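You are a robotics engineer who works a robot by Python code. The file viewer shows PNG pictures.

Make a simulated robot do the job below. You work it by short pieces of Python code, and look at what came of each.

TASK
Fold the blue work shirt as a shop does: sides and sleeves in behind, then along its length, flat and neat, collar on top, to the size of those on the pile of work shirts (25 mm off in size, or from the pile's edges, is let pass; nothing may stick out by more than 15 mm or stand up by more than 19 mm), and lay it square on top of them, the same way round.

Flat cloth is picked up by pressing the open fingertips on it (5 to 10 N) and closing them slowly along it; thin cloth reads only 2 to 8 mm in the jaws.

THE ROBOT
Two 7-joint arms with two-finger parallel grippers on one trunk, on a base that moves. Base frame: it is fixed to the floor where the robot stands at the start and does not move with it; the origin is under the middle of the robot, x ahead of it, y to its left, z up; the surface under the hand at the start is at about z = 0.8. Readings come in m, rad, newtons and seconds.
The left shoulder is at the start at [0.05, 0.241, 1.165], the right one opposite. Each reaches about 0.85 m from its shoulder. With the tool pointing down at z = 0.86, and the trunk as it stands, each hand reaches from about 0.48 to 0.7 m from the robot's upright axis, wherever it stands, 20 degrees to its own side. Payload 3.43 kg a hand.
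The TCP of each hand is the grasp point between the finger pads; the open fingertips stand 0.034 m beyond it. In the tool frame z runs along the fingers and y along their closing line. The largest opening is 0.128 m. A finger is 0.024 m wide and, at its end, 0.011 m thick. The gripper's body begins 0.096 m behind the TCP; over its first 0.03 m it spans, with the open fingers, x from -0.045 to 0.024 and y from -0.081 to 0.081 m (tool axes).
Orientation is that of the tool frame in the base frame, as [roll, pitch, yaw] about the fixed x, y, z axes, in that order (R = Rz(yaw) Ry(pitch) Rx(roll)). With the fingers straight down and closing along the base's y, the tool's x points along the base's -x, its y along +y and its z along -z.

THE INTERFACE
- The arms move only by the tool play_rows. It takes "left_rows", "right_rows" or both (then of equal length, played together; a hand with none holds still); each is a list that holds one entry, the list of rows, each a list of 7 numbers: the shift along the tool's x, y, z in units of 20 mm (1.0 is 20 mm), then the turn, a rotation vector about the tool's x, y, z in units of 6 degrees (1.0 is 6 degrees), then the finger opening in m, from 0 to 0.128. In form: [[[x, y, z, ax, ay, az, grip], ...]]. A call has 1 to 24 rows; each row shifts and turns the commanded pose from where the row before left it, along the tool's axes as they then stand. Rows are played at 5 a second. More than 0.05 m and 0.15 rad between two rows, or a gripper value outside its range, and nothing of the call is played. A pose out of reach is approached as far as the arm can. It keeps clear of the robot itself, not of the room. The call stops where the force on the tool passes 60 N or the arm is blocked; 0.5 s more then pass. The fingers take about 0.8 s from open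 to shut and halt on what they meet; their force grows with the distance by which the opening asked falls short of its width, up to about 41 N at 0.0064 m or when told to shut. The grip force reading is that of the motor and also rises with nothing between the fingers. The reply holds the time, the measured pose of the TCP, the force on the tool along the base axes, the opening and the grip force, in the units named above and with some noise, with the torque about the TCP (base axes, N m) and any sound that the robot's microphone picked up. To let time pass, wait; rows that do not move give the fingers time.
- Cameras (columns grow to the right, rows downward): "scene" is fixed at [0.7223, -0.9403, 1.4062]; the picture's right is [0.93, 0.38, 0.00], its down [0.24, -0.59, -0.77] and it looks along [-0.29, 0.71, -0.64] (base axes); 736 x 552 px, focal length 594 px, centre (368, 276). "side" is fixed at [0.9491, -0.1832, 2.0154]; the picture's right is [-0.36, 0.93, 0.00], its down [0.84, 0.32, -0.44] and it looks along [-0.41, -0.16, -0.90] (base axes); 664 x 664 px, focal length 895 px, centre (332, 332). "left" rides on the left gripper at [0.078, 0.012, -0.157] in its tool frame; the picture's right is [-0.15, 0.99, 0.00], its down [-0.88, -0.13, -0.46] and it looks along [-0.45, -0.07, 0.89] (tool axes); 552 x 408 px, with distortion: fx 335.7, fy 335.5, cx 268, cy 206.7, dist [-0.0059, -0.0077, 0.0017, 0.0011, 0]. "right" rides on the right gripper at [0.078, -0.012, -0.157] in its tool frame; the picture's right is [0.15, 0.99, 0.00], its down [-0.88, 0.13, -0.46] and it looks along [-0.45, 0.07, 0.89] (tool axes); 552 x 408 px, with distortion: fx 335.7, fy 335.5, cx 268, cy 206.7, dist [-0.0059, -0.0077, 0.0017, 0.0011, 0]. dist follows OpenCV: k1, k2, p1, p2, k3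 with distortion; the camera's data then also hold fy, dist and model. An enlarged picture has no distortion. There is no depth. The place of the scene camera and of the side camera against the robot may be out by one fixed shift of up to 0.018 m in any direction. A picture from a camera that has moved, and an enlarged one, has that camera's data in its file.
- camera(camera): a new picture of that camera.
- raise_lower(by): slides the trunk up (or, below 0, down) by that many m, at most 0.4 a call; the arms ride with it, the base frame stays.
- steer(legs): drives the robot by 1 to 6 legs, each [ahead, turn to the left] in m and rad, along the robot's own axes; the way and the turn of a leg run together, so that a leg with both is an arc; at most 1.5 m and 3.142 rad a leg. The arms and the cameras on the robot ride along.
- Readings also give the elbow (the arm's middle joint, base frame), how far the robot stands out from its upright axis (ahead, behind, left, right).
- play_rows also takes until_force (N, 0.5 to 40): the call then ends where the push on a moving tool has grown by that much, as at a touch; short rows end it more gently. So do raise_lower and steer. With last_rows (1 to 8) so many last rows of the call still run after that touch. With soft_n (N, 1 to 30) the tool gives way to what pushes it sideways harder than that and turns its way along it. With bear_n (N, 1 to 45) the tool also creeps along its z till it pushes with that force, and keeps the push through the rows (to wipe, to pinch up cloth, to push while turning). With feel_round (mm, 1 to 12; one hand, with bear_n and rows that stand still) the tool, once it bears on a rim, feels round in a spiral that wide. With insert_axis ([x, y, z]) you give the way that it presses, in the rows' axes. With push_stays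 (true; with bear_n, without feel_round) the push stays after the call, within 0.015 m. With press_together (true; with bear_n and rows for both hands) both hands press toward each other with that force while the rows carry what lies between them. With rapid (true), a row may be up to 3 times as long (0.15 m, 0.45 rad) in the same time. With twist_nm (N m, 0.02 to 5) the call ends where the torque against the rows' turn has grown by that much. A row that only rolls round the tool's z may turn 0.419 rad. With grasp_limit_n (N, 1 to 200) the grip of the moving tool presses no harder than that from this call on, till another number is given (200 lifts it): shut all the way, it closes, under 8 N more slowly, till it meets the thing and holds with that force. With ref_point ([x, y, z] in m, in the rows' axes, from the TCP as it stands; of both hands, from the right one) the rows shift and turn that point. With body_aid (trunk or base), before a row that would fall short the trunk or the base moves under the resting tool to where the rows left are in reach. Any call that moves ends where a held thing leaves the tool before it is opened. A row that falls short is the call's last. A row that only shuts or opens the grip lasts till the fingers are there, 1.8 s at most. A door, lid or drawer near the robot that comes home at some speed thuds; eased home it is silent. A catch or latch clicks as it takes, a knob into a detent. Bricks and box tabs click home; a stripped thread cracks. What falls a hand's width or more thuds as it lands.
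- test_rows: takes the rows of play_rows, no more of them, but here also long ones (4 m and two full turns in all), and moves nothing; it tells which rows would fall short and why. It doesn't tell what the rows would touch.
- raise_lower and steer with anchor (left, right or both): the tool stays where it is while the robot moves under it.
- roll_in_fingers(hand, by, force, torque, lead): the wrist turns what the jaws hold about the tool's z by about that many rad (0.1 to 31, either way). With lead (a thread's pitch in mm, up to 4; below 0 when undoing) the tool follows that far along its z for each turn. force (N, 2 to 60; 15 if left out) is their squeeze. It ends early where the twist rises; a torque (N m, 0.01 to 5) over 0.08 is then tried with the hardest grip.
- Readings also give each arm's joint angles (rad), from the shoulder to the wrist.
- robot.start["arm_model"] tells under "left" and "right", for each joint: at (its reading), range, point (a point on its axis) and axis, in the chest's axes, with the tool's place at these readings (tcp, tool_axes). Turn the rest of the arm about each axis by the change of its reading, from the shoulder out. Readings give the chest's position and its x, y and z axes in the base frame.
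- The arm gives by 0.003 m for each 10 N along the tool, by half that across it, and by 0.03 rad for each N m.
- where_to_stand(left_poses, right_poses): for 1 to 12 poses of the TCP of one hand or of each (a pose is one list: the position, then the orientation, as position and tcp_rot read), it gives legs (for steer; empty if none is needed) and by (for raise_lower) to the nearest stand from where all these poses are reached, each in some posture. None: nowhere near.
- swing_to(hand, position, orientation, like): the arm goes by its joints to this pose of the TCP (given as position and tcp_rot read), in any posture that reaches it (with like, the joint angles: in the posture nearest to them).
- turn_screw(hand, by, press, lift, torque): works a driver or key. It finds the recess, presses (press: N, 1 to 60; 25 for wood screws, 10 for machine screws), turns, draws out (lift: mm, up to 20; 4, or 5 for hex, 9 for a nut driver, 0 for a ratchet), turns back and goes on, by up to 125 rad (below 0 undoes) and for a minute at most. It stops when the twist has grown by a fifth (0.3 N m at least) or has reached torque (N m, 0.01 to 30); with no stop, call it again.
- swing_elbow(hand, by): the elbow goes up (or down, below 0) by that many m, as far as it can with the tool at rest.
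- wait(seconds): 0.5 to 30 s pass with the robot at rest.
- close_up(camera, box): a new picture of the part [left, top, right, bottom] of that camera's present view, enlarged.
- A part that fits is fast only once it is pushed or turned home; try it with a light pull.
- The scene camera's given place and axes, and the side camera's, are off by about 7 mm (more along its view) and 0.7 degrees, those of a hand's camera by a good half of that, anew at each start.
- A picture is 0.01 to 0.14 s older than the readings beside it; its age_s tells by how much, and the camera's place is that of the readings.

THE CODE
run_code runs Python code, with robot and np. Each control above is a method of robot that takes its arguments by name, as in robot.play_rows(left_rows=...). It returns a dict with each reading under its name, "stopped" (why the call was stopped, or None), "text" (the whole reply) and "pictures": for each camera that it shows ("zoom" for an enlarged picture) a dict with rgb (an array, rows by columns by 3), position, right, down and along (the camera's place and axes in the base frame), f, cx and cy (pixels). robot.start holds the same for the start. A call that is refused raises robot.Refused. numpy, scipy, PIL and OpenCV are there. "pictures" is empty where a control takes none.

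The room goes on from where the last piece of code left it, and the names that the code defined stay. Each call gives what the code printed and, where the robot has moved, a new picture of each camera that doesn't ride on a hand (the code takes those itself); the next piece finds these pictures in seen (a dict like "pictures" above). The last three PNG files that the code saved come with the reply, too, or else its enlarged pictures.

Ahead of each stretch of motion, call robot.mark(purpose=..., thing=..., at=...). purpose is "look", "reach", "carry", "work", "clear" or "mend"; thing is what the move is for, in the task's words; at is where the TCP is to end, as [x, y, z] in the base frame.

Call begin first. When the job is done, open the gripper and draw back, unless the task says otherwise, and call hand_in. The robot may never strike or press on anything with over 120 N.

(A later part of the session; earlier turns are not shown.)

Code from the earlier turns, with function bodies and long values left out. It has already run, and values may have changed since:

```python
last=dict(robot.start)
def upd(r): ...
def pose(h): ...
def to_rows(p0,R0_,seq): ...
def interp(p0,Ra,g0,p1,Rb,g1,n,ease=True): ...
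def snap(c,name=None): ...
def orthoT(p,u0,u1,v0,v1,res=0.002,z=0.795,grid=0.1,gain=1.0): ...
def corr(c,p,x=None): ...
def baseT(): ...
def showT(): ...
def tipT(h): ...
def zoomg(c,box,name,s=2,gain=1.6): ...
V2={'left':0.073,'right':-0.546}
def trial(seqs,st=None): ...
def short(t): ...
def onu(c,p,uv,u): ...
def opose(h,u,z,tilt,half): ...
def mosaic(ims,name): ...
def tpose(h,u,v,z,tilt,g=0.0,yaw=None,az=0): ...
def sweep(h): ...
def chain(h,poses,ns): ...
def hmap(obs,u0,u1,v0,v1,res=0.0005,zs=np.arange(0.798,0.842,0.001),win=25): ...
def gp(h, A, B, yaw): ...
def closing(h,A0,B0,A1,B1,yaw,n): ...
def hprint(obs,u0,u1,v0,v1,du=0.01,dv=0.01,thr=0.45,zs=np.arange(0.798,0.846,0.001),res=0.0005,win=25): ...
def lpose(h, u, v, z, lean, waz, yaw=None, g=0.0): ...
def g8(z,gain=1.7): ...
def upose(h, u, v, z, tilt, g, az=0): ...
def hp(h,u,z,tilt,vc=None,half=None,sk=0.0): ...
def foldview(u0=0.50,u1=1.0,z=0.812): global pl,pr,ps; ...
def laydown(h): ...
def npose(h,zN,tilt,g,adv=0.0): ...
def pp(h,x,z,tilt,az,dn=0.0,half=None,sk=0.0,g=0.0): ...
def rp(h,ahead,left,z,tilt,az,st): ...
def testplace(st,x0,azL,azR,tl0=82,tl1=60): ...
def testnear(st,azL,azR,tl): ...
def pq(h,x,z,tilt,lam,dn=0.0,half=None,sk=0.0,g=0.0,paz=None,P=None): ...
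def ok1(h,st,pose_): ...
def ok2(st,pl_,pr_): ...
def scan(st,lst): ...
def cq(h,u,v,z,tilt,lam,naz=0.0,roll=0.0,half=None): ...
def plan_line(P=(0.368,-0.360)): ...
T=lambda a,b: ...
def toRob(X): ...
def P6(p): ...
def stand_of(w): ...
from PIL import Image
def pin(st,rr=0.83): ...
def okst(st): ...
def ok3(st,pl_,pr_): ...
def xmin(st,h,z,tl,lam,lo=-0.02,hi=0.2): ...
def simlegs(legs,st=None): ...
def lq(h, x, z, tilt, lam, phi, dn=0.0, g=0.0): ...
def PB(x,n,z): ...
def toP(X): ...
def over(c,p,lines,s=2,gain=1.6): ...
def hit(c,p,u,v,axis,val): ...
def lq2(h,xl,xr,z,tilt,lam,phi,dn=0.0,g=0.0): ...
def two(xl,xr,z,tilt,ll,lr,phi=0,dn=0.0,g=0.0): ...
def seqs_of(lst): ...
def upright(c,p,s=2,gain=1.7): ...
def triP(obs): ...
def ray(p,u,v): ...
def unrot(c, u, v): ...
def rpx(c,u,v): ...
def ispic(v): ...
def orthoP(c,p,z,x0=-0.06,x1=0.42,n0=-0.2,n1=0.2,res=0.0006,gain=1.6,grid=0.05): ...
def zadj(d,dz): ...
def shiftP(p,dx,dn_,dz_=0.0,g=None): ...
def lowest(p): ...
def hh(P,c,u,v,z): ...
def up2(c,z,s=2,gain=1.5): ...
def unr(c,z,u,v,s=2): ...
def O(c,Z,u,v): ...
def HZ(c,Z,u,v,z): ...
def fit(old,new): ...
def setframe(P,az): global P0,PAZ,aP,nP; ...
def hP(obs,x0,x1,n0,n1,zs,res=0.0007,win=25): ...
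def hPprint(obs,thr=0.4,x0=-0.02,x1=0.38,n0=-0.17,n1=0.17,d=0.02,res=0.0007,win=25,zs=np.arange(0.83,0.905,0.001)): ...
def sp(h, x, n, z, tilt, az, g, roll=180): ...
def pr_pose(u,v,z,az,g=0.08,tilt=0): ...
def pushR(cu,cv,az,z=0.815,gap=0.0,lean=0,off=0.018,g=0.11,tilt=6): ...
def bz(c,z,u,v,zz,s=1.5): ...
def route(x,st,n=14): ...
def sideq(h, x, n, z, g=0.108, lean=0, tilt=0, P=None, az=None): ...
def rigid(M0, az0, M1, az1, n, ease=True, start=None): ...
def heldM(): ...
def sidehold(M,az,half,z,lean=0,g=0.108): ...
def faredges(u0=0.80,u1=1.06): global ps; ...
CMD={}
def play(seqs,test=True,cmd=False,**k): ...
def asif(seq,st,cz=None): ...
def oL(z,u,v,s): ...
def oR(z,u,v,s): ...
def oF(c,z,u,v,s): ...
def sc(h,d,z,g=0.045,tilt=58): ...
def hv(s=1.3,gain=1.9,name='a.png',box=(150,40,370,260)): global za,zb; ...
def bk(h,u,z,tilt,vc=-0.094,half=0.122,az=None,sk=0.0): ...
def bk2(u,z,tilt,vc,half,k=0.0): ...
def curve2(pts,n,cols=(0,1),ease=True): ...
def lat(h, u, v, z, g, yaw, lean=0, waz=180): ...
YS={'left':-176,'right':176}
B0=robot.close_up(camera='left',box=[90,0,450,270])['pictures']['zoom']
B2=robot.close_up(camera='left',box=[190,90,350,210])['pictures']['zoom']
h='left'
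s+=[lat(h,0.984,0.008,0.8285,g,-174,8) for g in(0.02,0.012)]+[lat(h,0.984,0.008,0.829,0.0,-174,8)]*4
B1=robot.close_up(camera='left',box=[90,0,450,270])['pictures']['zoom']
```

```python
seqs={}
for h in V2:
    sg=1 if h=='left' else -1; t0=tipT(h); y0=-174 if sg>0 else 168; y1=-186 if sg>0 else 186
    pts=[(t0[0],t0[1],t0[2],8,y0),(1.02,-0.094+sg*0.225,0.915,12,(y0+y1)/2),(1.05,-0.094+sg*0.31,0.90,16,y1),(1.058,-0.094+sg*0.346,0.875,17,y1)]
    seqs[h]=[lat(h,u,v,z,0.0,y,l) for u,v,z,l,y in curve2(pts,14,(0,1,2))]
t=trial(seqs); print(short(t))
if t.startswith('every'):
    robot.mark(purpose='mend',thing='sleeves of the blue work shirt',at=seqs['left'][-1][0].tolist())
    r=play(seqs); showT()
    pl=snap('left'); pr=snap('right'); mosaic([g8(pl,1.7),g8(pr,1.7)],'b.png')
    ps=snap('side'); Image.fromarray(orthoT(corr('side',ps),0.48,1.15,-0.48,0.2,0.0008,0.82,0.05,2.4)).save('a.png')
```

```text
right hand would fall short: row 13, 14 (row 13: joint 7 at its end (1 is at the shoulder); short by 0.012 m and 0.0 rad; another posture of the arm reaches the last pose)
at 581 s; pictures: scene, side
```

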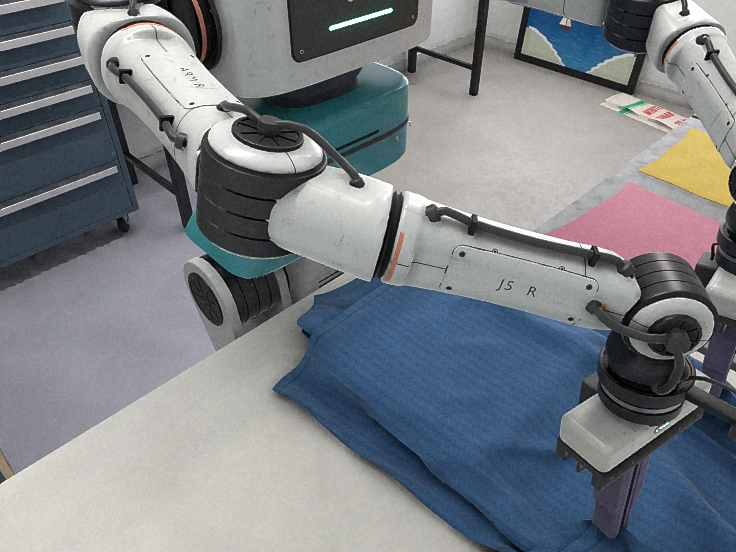

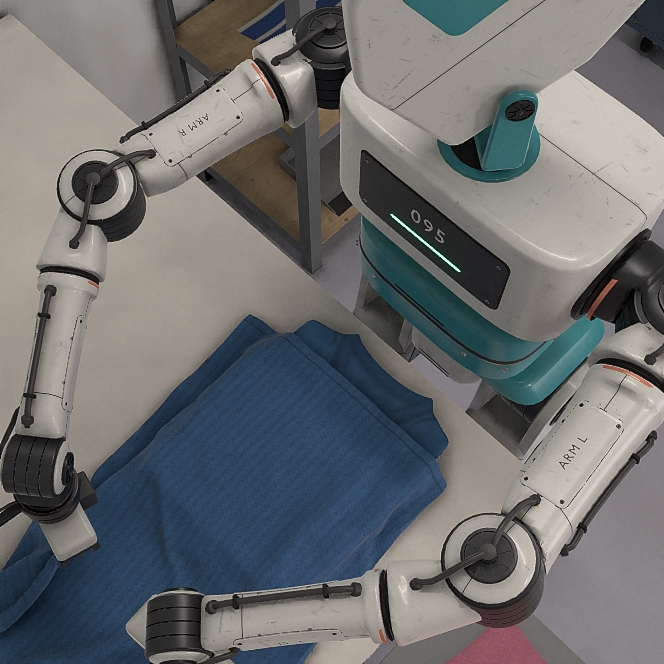

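```python
seqs={}
for h in V2:
    sg=1 if h=='left' else -1; t0=tipT(h); y0=-174 if sg>0 else 168; y1=-166 if sg>0 else 162
    pts=[(t0[0],t0[1],t0[2],8,y0),(1.02,-0.094+sg*0.225,0.915,12,(y0+y1)/2),(1.05,-0.094+sg*0.31,0.90,16,y1),(1.058,-0.094+sg*0.346,0.875,17,y1)]
    seqs[h]=[lat(h,u,v,z,0.0,y,l) for u,v,z,l,y in curve2(pts,14,(0,1,2))]
t=trial(seqs); print(short(t))
if t.startswith('every'):
    robot.mark(purpose='mend',thing='sleeves of the blue work shirt',at=seqs['left'][-1][0].tolist())
    r=play(seqs); showT()
    pl=snap('left'); pr=snap('right'); mosaic([g8(pl,1.7),g8(pr,1.7)],'b.png')
    ps=snap('side'); Image.fromarray(orthoT(corr('side',ps),0.48,1.15,-0.48,0.2,0.0008,0.82,0.05,2.4)).save('a.png')
```

```text
every row is in reach
t 584.8 stopped None base (np.float64(0.359), np.float64(-0.07), np.float64(-0.2)) chest z 1.2199 out [0.73, 0.28, 0.44, 0.45]
  left [1.0485 0.2515 0.9082] z [ 0.29  0.   -0.96] y [ 0.23 -0.97  0.06] F [-3.3 -1.   1.6] w 0.0025 gf 12.8 el [0.69 0.31 1.19] q [ 1.49  0.52 -1.75  0.78  1.59 -1.08 -2.62]
  right [ 1.0468 -0.4406  0.9065] z [ 0.3   0.   -0.96] y [-0.3  -0.95 -0.1 ] F [0.6 0.7 0.6] w 0.0029 gf 18.7 el [ 0.68 -0.46  1.19] q [ 1.46  0.56 -1.7   0.69  1.61 -1.09 -2.68]
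at 585 s; pictures: scene, side, b.png, a.png
```

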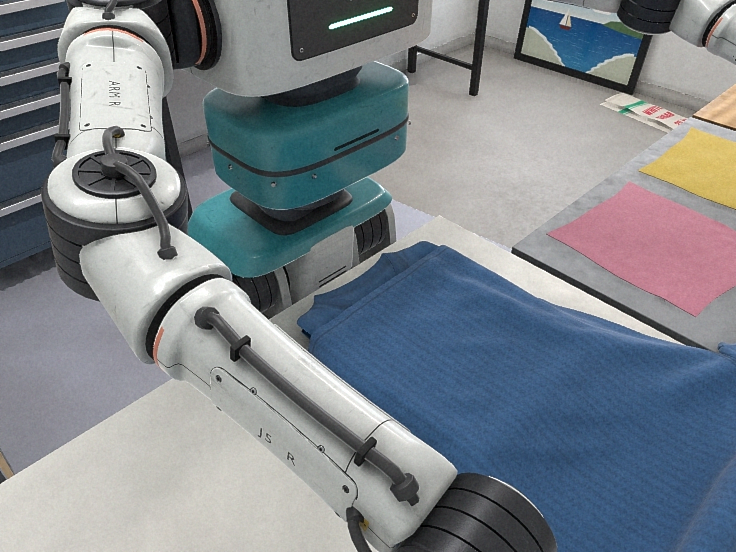

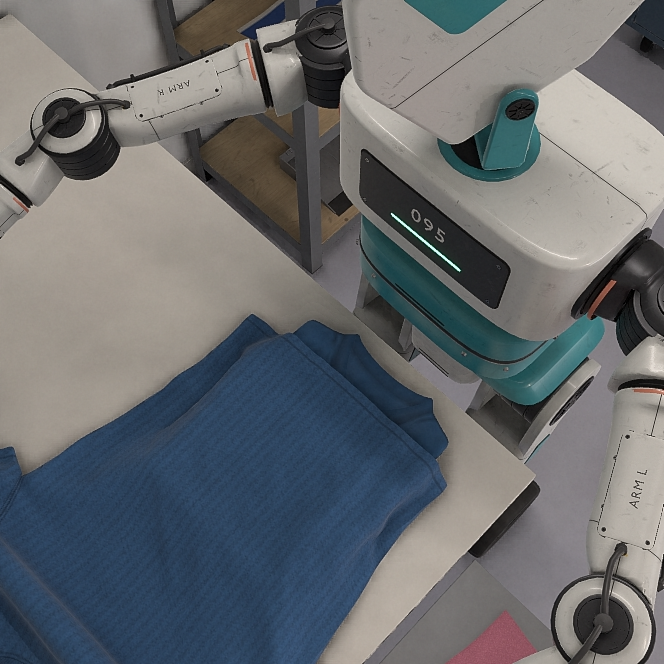

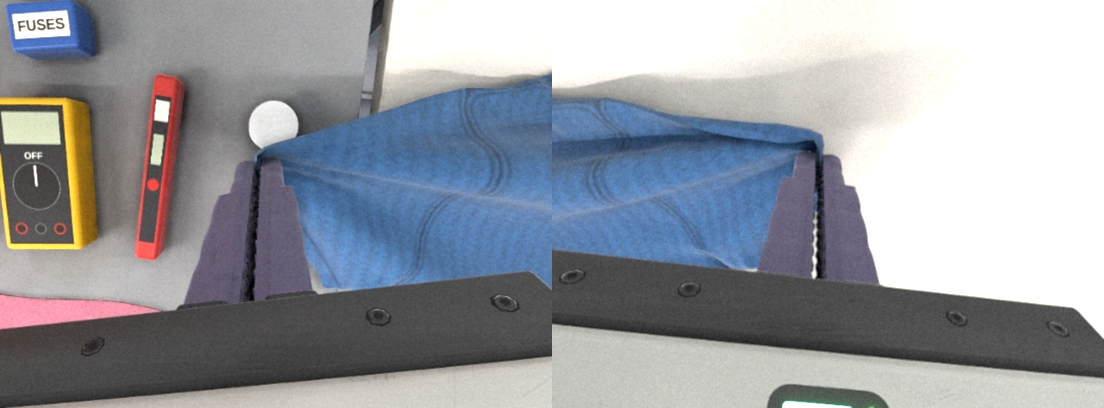

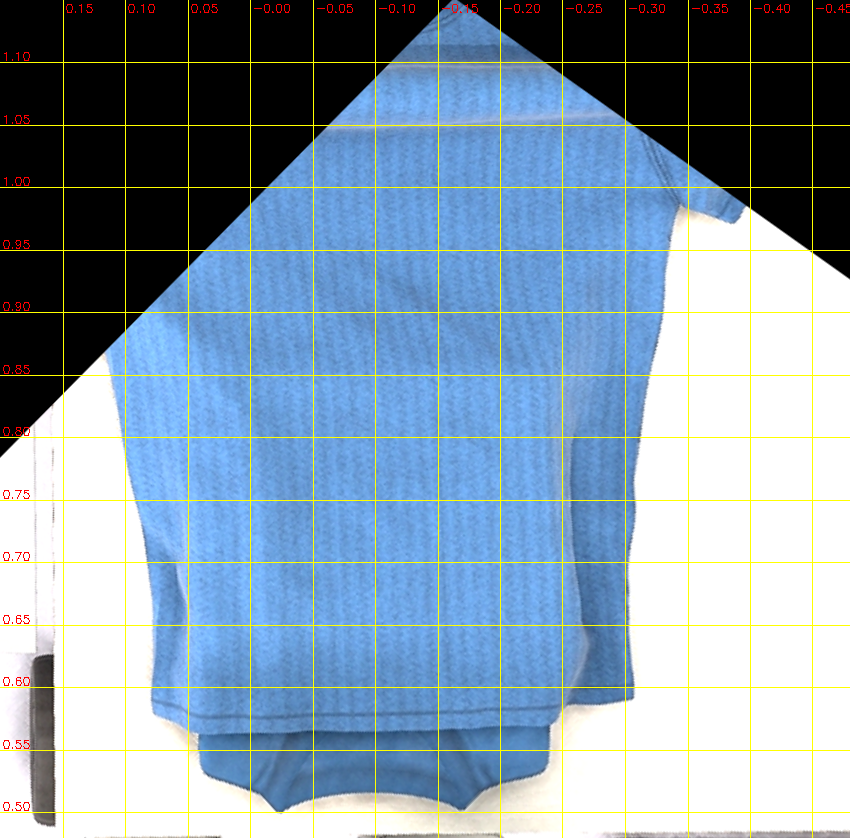

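```python
t0=tipT('right')
pts=[(t0[0],t0[1],t0[2],17,180,162),(1.065,-0.36,0.96,20,183,158),(1.072,-0.23,1.005,22,190,150),(1.075,-0.11,0.965,28,200,142),(1.078,-0.04,0.885,33,204,136),(1.078,-0.022,0.845,35,205,134)]
sr=[lat('right',u,v,z,0.0,y,l,w) for u,v,z,l,w,y in curve2(pts,20,(0,1,2))]
sl=chain('left',[lat('left',1.062,0.235,0.895,0.0,-166,17)],[4]); sl+=[sl[-1]]*16
seqs={'left':sl,'right':sr}
t=trial(seqs); print(short(t))
if t.startswith('every'):
    robot.mark(purpose='work',thing='right sleeve of the blue work shirt',at=sr[-1][0].tolist())
    r=play(seqs); showT()
    pl=snap('left'); pr=snap('right'); mosaic([g8(pl,1.7),g8(pr,1.7)],'b.png')
    ps=snap('side'); Image.fromarray(orthoT(corr('side',ps),0.48,1.15,-0.40,0.2,0.0008,0.815,0.05,2.4)).save('a.png')
```

```text
every row is in reach
t 589.7 stopped None base (np.float64(0.359), np.float64(-0.07), np.float64(-0.2)) chest z 1.2186 out [0.73, 0.28, 0.44, 0.3]
  left [1.0519 0.2358 0.928 ] z [ 0.3   0.   -0.95] y [ 0.23 -0.97  0.07] F [-2.3  3.6 -0.6] w 0.0025 gf 12.9 el [0.69 0.3  1.2 ] q [ 1.53  0.51 -1.77  0.81  1.6  -1.1  -2.57]
  right [ 1.0589 -0.0297  0.8721] z [ 0.52  0.24 -0.82] y [-0.56 -0.63 -0.54] F [ 1.1 -0.2  1.4] w 0.0029 gf 18.2 el [ 0.71 -0.27  1.15] q [ 1.35 -0.09 -1.75  0.64  1.31 -0.73 -1.46]
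at 590 s; pictures: scene, side, b.png, a.png
```

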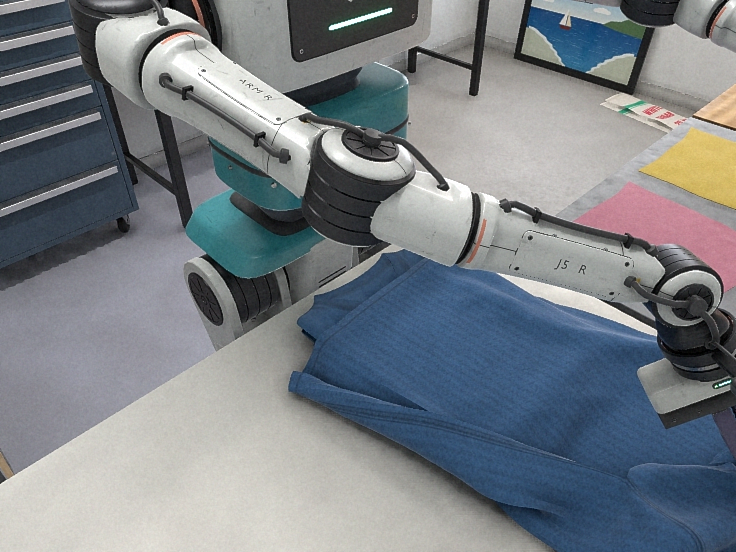

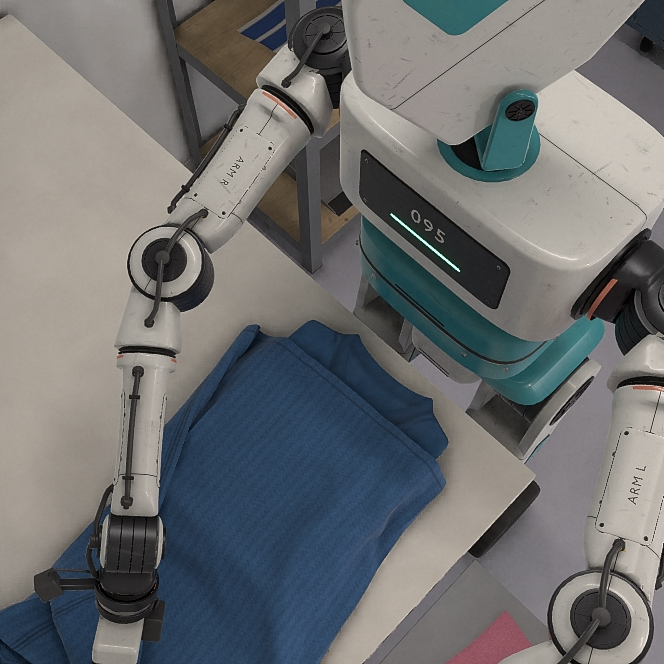

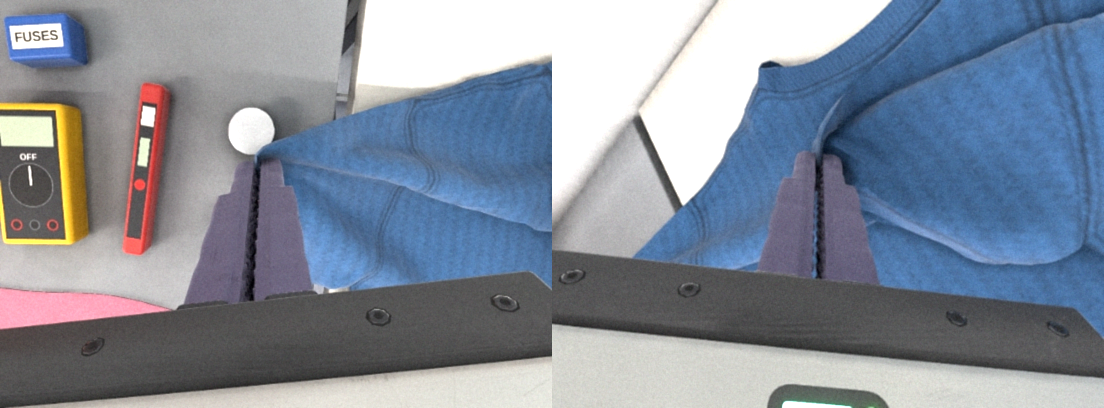

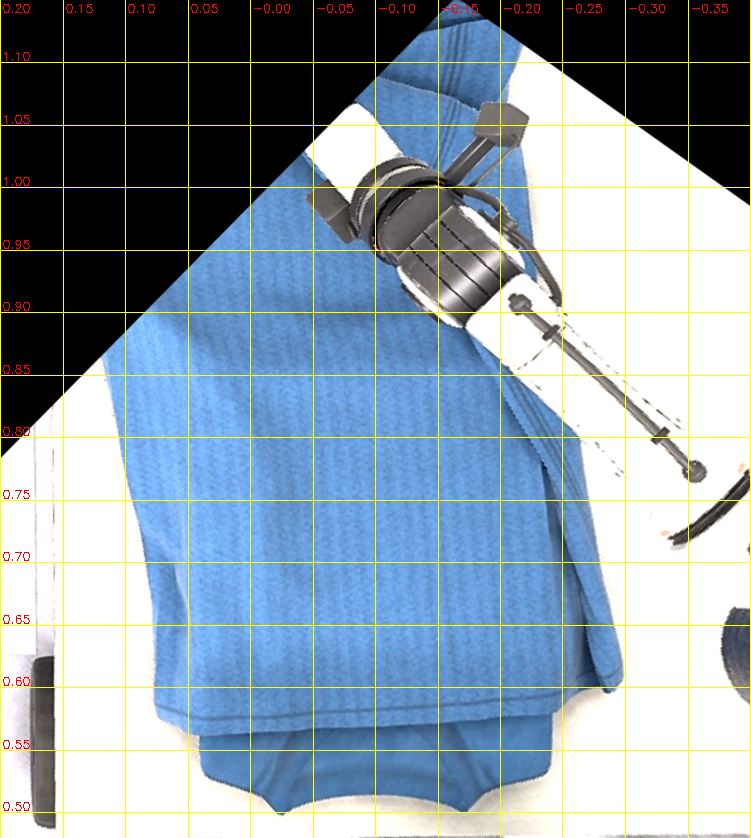

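```python
z=zoomg('scene',[420,380,736,552],'c.png',s=1.9,gain=2.3)
a=orthoT(corr('right',pr),0.95,1.29,-0.30,0.18,0.0005,0.808,0.05,1.9)
Image.fromarray(a).save('a.png')
zb=robot.close_up(camera='right',box=[150,0,552,300])['pictures']['zoom']; Image.fromarray(g8(zb,2.0)).resize((1104,824),Image.BICUBIC).save('b.png')
```

```text
at 590 s; pictures: c.png, a.png, b.png
```

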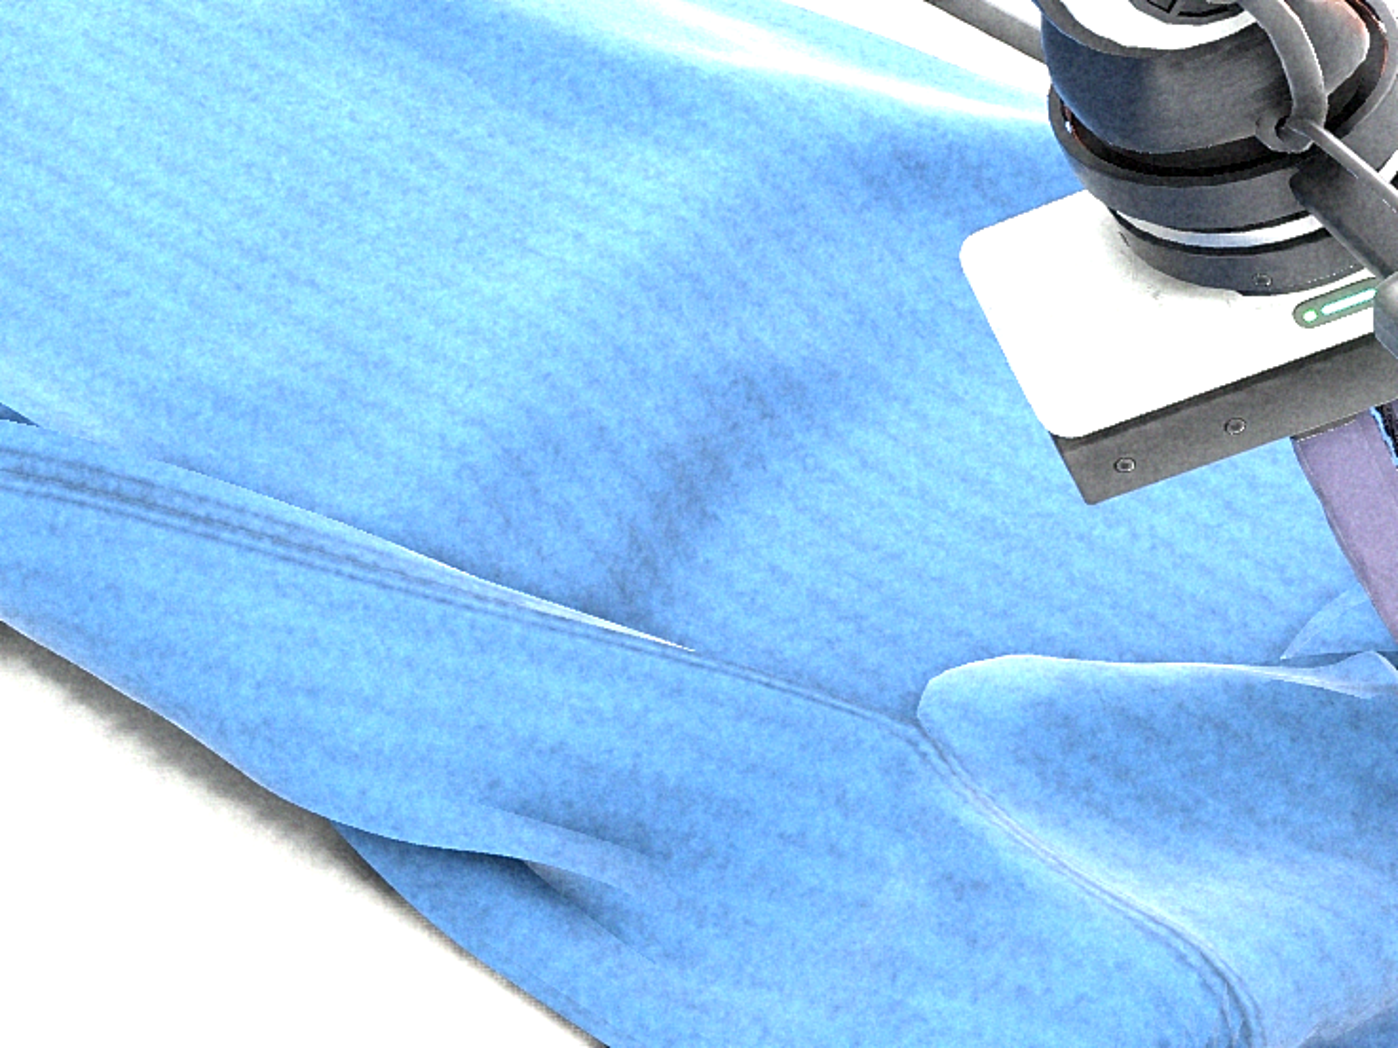

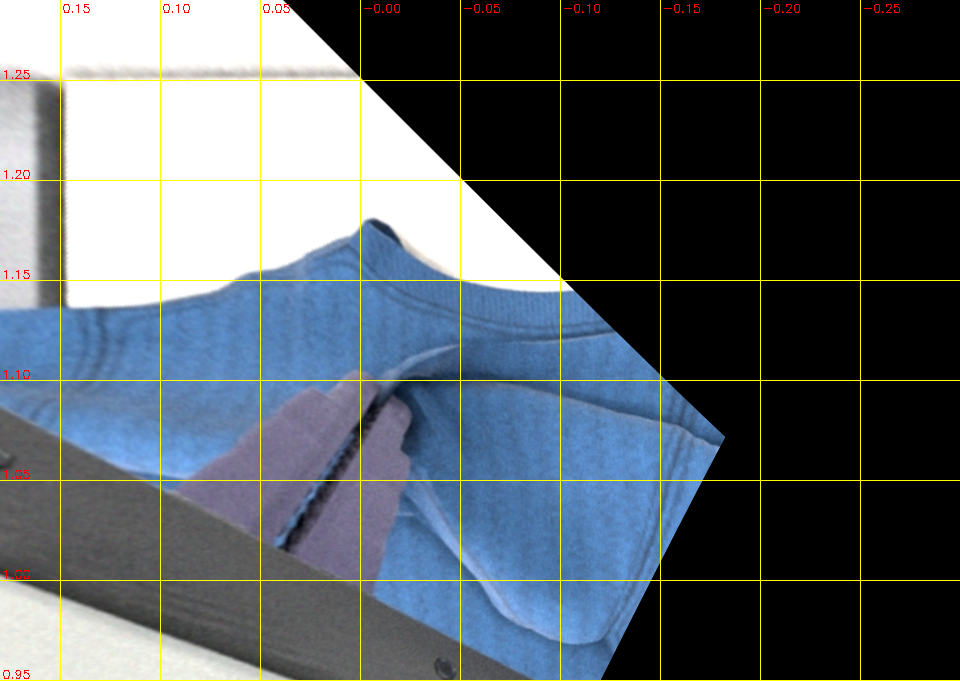

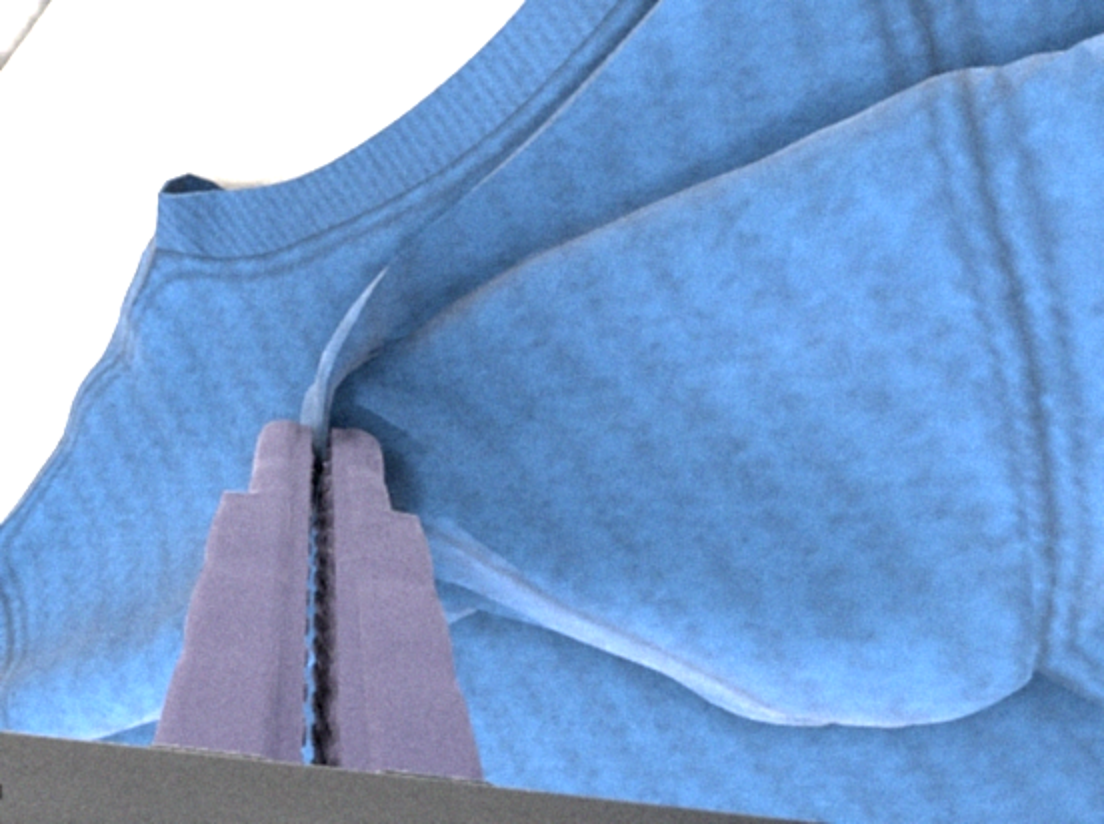

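```python
t0=tipT('right')
pts=[(t0[0],t0[1],t0[2],35,205,134),(1.072,-0.10,0.95,29,200,140),(1.066,-0.23,0.99,22,190,146),(1.064,-0.36,0.93,20,183,152),(1.066,-0.425,0.85,21,182,155),(1.068,-0.44,0.812,22,182,155)]
sr=[lat('right',u,v,z,0.0,y,l,w) for u,v,z,l,w,y in curve2(pts,19,(0,1,2))]
t0=tipT('left')
pts=[(t0[0],t0[1],t0[2],17,-166),(1.025,0.15,0.90,13,-168),(1.0,0.07,0.865,10,-172),(0.99,0.035,0.826,9,-174)]
sl=[lat('left',u,v,z,0.0,y,l) for u,v,z,l,y in curve2(pts,12,(0,1,2))]; sl=[sl[0]]*0+sl+[sl[-1]]*7
seqs={'left':sl,'right':sr}
t=trial(seqs); print(short(t))
if t.startswith('every'):
    robot.mark(purpose='mend',thing='sleeves of the blue work shirt',at=sr[-1][0].tolist())
    r=play(seqs); showT()
    pl=snap('left'); pr=snap('right'); mosaic([g8(pl,1.7),g8(pr,1.7)],'b.png')
    ps=snap('side'); Image.fromarray(orthoT(corr('side',ps),0.48,1.15,-0.45,0.2,0.0008,0.815,0.05,2.4)).save('a.png')
```

```text
every row is in reach
t 594.2 stopped None base (np.float64(0.359), np.float64(-0.07), np.float64(-0.2)) chest z 1.2182 out [0.72, 0.28, 0.35, 0.44]
  left [0.9845 0.0354 0.8606] z [ 0.15 -0.   -0.99] y [ 0.11 -0.99  0.02] F [-2.5  2.4 -0.6] w 0.0025 gf 13.2 el [0.72 0.21 1.18] q [ 1.45  0.19 -1.82  0.9   1.55 -1.17 -2.29]
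  right [ 1.0541 -0.4402  0.8443] z [ 0.38  0.02 -0.93] y [-0.39 -0.9  -0.18] F [0.5 0.7 3.2] w 0.0029 gf 18.5 el [ 0.68 -0.46  1.15] q [ 1.33  0.54 -1.67  0.65  1.59 -0.88 -2.58]
at 594 s; pictures: scene, side, b.png, a.png
```

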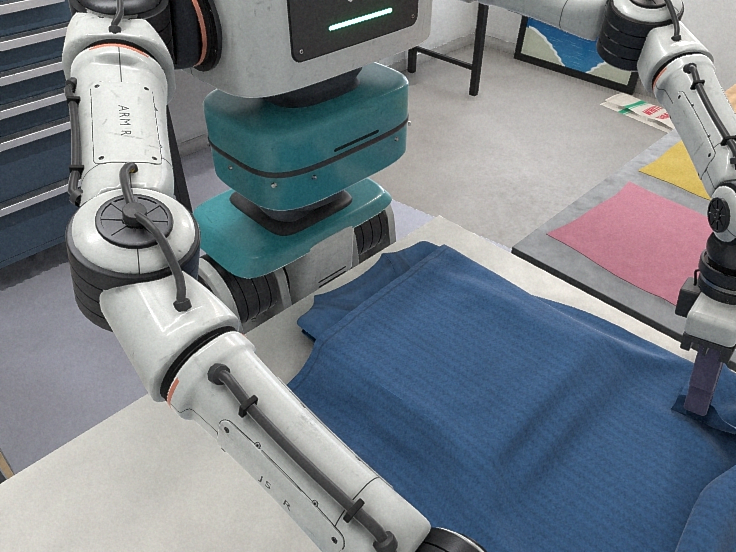

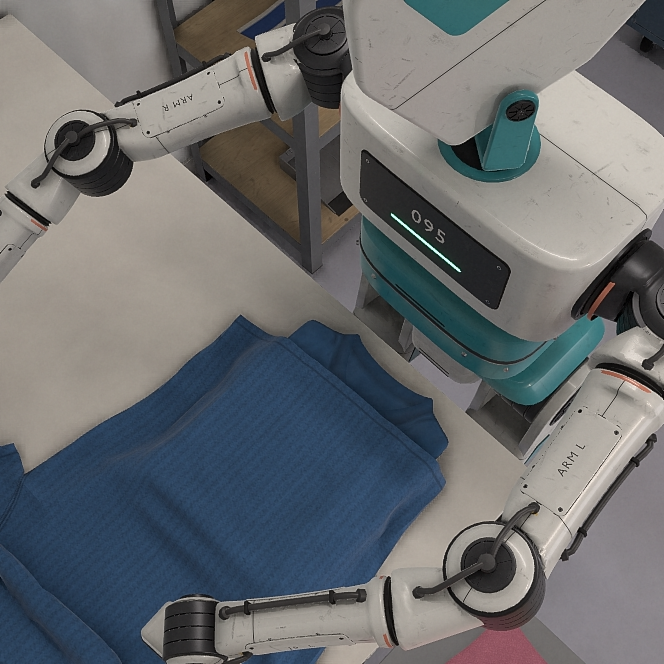

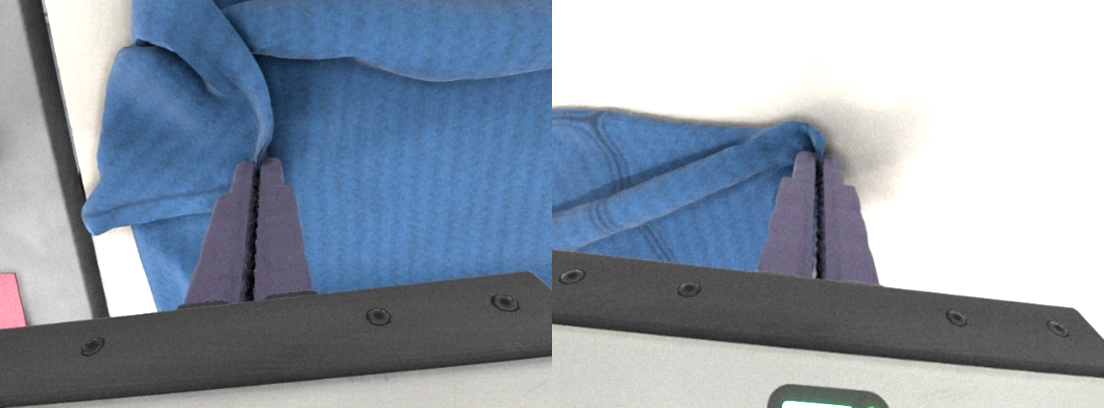

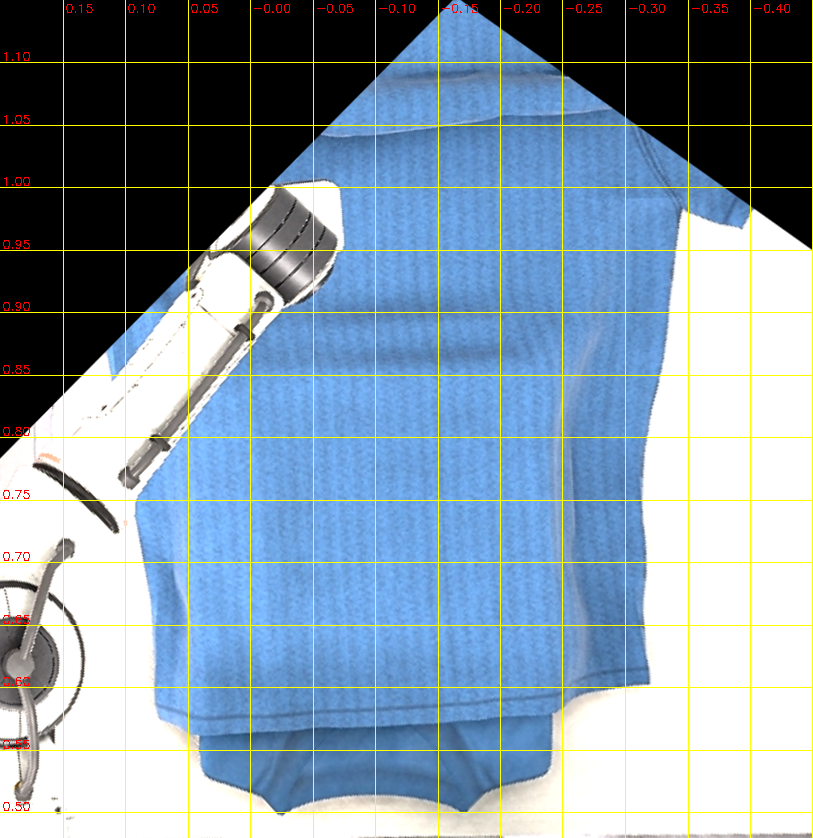

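```python
seqs={}
hovC={'left':lat('left',1.11,0.03,0.89,0.035,-178,42),'right':lat('right',1.11,-0.25,0.89,0.035,172,42)}
for h in V2:
    p,R=pose(h)
    s=[(p,R,0.014),(p,R,0.02),(p+[0,0,0.006],R,0.022)]
    s+=interp(*s[-1],p+[0,0,0.045],R,0.025,3); s+=interp(*s[-1],*hovC[h],9)
    seqs[h]=s
t=trial(seqs); print(short(t))
if t.startswith('every'):
    robot.mark(purpose='mend',thing='shoulders of the blue work shirt',at=hovC['left'][0].tolist())
    r=play(seqs); showT()
    pl=snap('left'); pr=snap('right'); mosaic([g8(pl,1.7),g8(pr,1.7)],'b.png')
    mosaic([orthoT(corr('left',pl),0.98,1.29,-0.15,0.2,0.0005,0.81,0.05,1.8),orthoT(corr('right',pr),0.98,1.29,-0.45,-0.08,0.0005,0.81,0.05,1.8)],'a.png')
```

```text
every row is in reach
t 598.6 stopped None base (np.float64(0.359), np.float64(-0.07), np.float64(-0.2)) chest z 1.2185 out [0.76, 0.28, 0.36, 0.42]
  left [1.087  0.029  0.9154] z [ 0.67 -0.   -0.74] y [ 0.02 -1.    0.02] F [-2.7  3.9  1.8] w 0.0337 gf 0.1 el [0.72 0.22 1.2 ] q [ 1.52  0.22 -1.96  1.03  1.   -0.79 -1.89]
  right [ 1.0872 -0.2506  0.9133] z [ 0.67 -0.   -0.74] y [-0.1  -0.99 -0.09] F [ 0.  -0.8  1.5] w 0.0347 gf 0.0 el [ 0.7  -0.42  1.19] q [ 1.5   0.4  -1.9   1.12  0.98 -0.75 -1.89]
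at 599 s; pictures: scene, side, b.png, a.png
```

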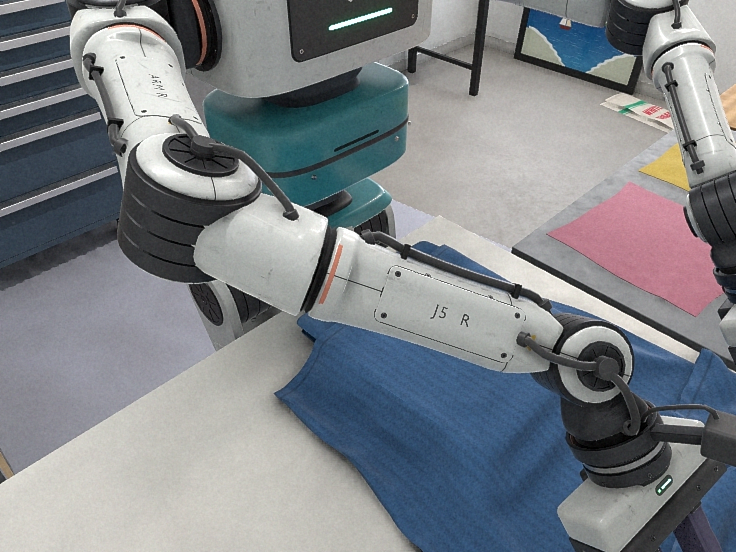

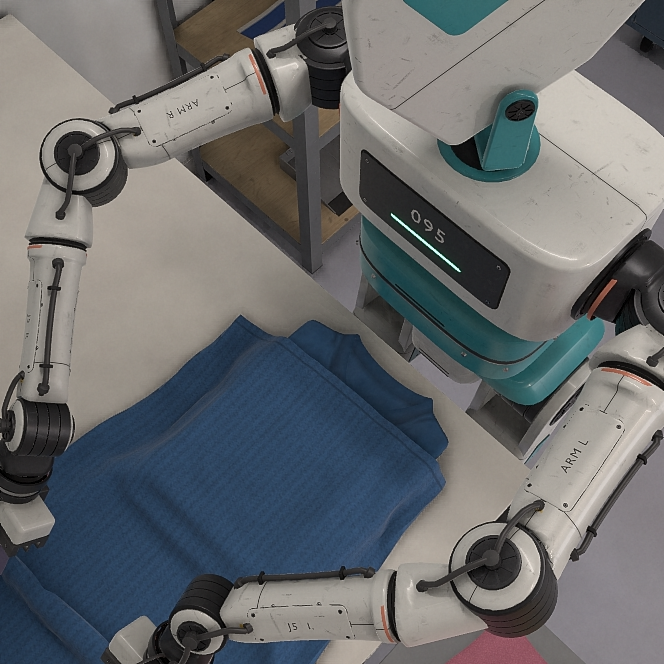

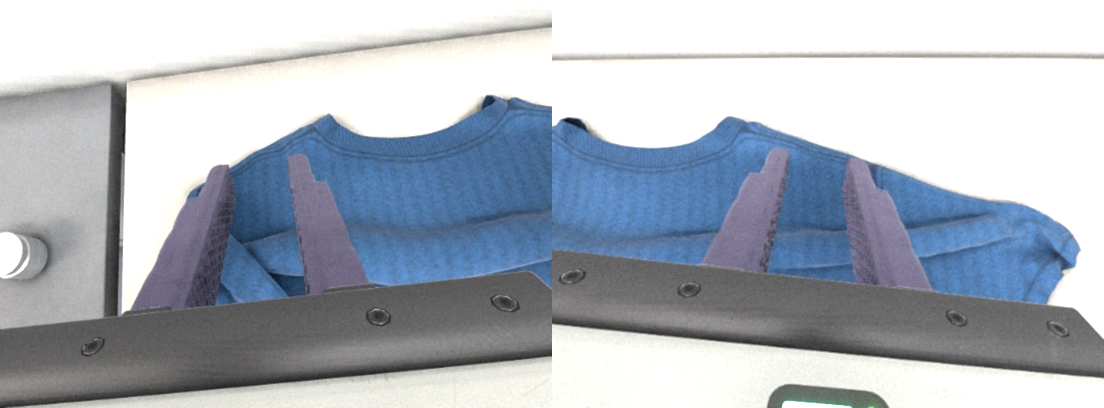

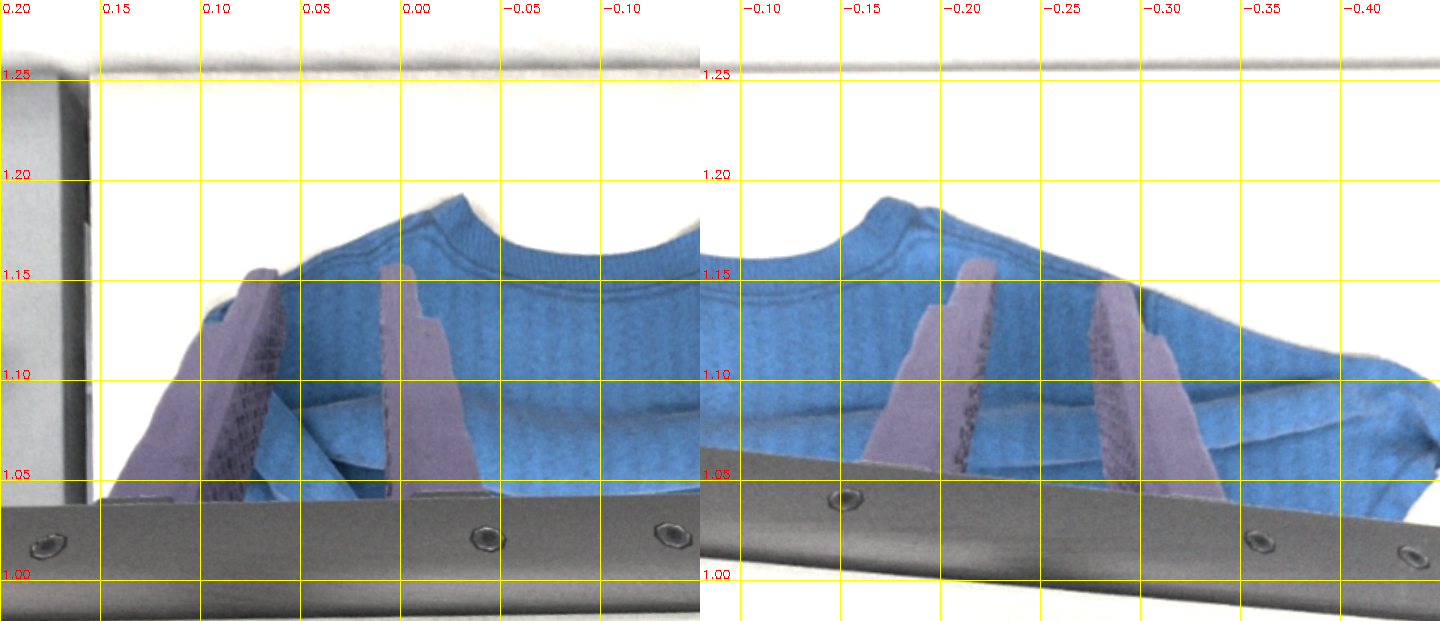

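```python
VC_={'left':0.020,'right':-0.240}; YC={'left':-180,'right':180}
def dragC(h,d,z,tl): return lat(h,1.136+d,VC_[h]+0.007*d/0.06,z,0.03,YC[h],tl)
for tl in(52,55,58):
    seqs={h:[dragC(h,0,0.812,tl),dragC(h,0.06,0.812,tl)] for h in V2}
    for cz in(1.218,1.14):
        print(tl,cz,short(robot.test_rows(**{h+'_rows':[to_rows(*pose(h),asif(s,baseT(),cz))] for h,s in seqs.items()})['text'])[:200])
```

```text
52 1.218 left hand would fall short: row 2 (row 2: the arm is stretched; short by 0.029 m and 0.0 rad; the last pose is in reach with the trunk moved by -0.1 m) | right hand would fall short: row 2 (row 2: the
52 1.14 every row is in reach
55 1.218 left hand would fall short: row 2 (row 2: the arm is stretched; short by 0.025 m and 0.0 rad; the last pose is in reach with the trunk moved by -0.1 m) | right hand would fall short: row 2 (row 2: the
55 1.14 every row is in reach
58 1.218 left hand would fall short: row 2 (row 2: the arm is stretched; short by 0.023 m and 0.0 rad; the last pose is in reach with the trunk moved by -0.05 m) | right hand would fall short: row 2 (row 2: th
58 1.14 every row is in reach
at 599 s; pictures: scene, side
```

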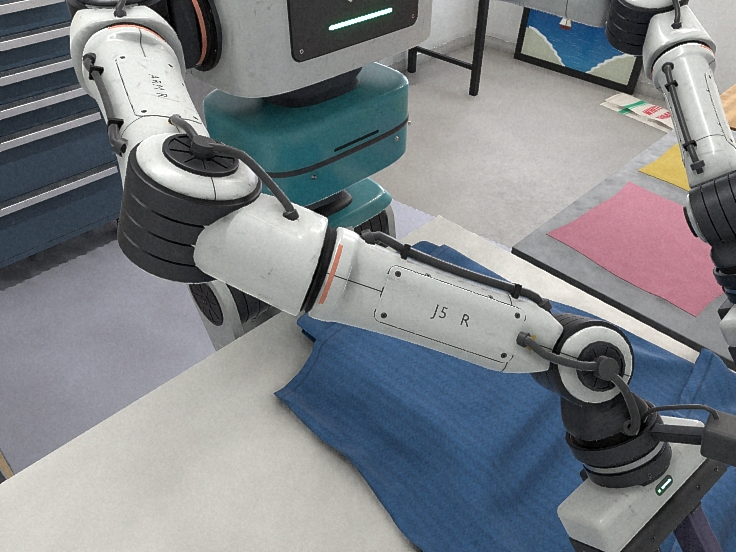

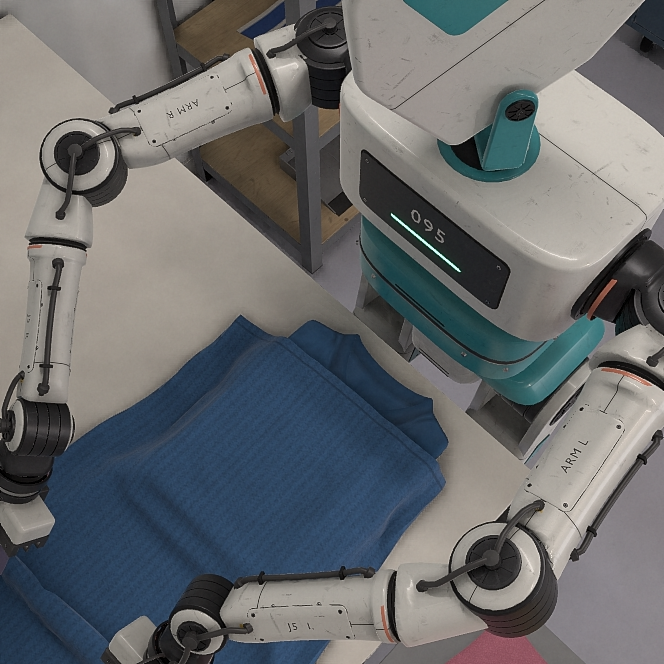

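```python
r=upd(robot.raise_lower(by=-0.08,anchor='both')); showT()
seqs={h:chain(h,[dragC(h,-0.003,0.835,53),dragC(h,0,0.8122,53)],[4,3]) for h in V2}
r=play(seqs); showT()
seqs={h:interp(*CMD[h],*dragC(h,0.058,0.8122,54),9) for h in V2}
r=play(seqs,cmd=True); showT()
pl=snap('left'); pr=snap('right'); mosaic([g8(pl,1.7),g8(pr,1.7)],'b.png')
ps=snap('side'); Image.fromarray(orthoT(corr('side',ps),0.48,1.15,-0.45,0.2,0.0008,0.815,0.05,2.4)).save('a.png')
```

```text
t 600.5 stopped None base (np.float64(0.359), np.float64(-0.07), np.float64(-0.2)) chest z 1.1363 out [0.76, 0.28, 0.38, 0.43]
  left [1.0877 0.0298 0.9162] z [ 0.67 -0.   -0.74] y [ 0.02 -1.    0.02] F [-2.8  3.7 -0.3] w 0.0337 gf 0.1 el [0.72 0.23 1.16] q [ 1.68  0.26 -1.95  1.12  1.14 -0.88 -1.97]
  right [ 1.0872 -0.2508  0.9136] z [ 0.67 -0.   -0.74] y [-0.1  -0.99 -0.09] F [-0.1 -0.6  1.3] w 0.0347 gf 0.1 el [ 0.7  -0.43  1.15] q [ 1.65  0.45 -1.88  1.21  1.11 -0.86 -1.97]
t 602.6 stopped None base (np.float64(0.359), np.float64(-0.07), np.float64(-0.2)) chest z 1.1363 out [0.78, 0.28, 0.35, 0.41]
  left [1.1087 0.0193 0.8327] z [ 0.8  0.  -0.6] y [ 0. -1.  0.] F [-1.2  2.7  3. ] w 0.0277 gf 0.4 el [0.72 0.2  1.1 ] q [ 1.48  0.17 -2.03  1.    0.68 -0.72 -1.62]
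  right [ 1.1088 -0.2402  0.8326] z [ 0.8  0.  -0.6] y [ 0. -1.  0.] F [ 1.  -0.7  2.5] w 0.0288 gf 0.0 el [ 0.7  -0.41  1.09] q [ 1.45  0.38 -1.94  1.11  0.61 -0.66 -1.71]
t 605.5 stopped None base (np.float64(0.359), np.float64(-0.07), np.float64(-0.2)) chest z 1.1363 out [0.84, 0.28, 0.3, 0.34]
  left [1.1665 0.0262 0.8325] z [ 0.81  0.   -0.59] y [ 0. -1.  0.] F [-3.9  3.4  0.8] w 0.0297 gf 0.2 el [0.71 0.14 1.07] q [ 1.36 -0.05 -1.96  0.41  0.98 -0.5  -2.07]
  right [ 1.1672 -0.2335  0.8319] z [ 0.81 -0.   -0.59] y [-0. -1.  0.] F [-1.1  0.5  4. ] w 0.0288 gf 0.0 el [ 0.71 -0.34  1.07] q [ 1.39  0.14 -1.92  0.6   0.91 -0.48 -2.05]
at 606 s; pictures: scene, side, b.png, a.png
```

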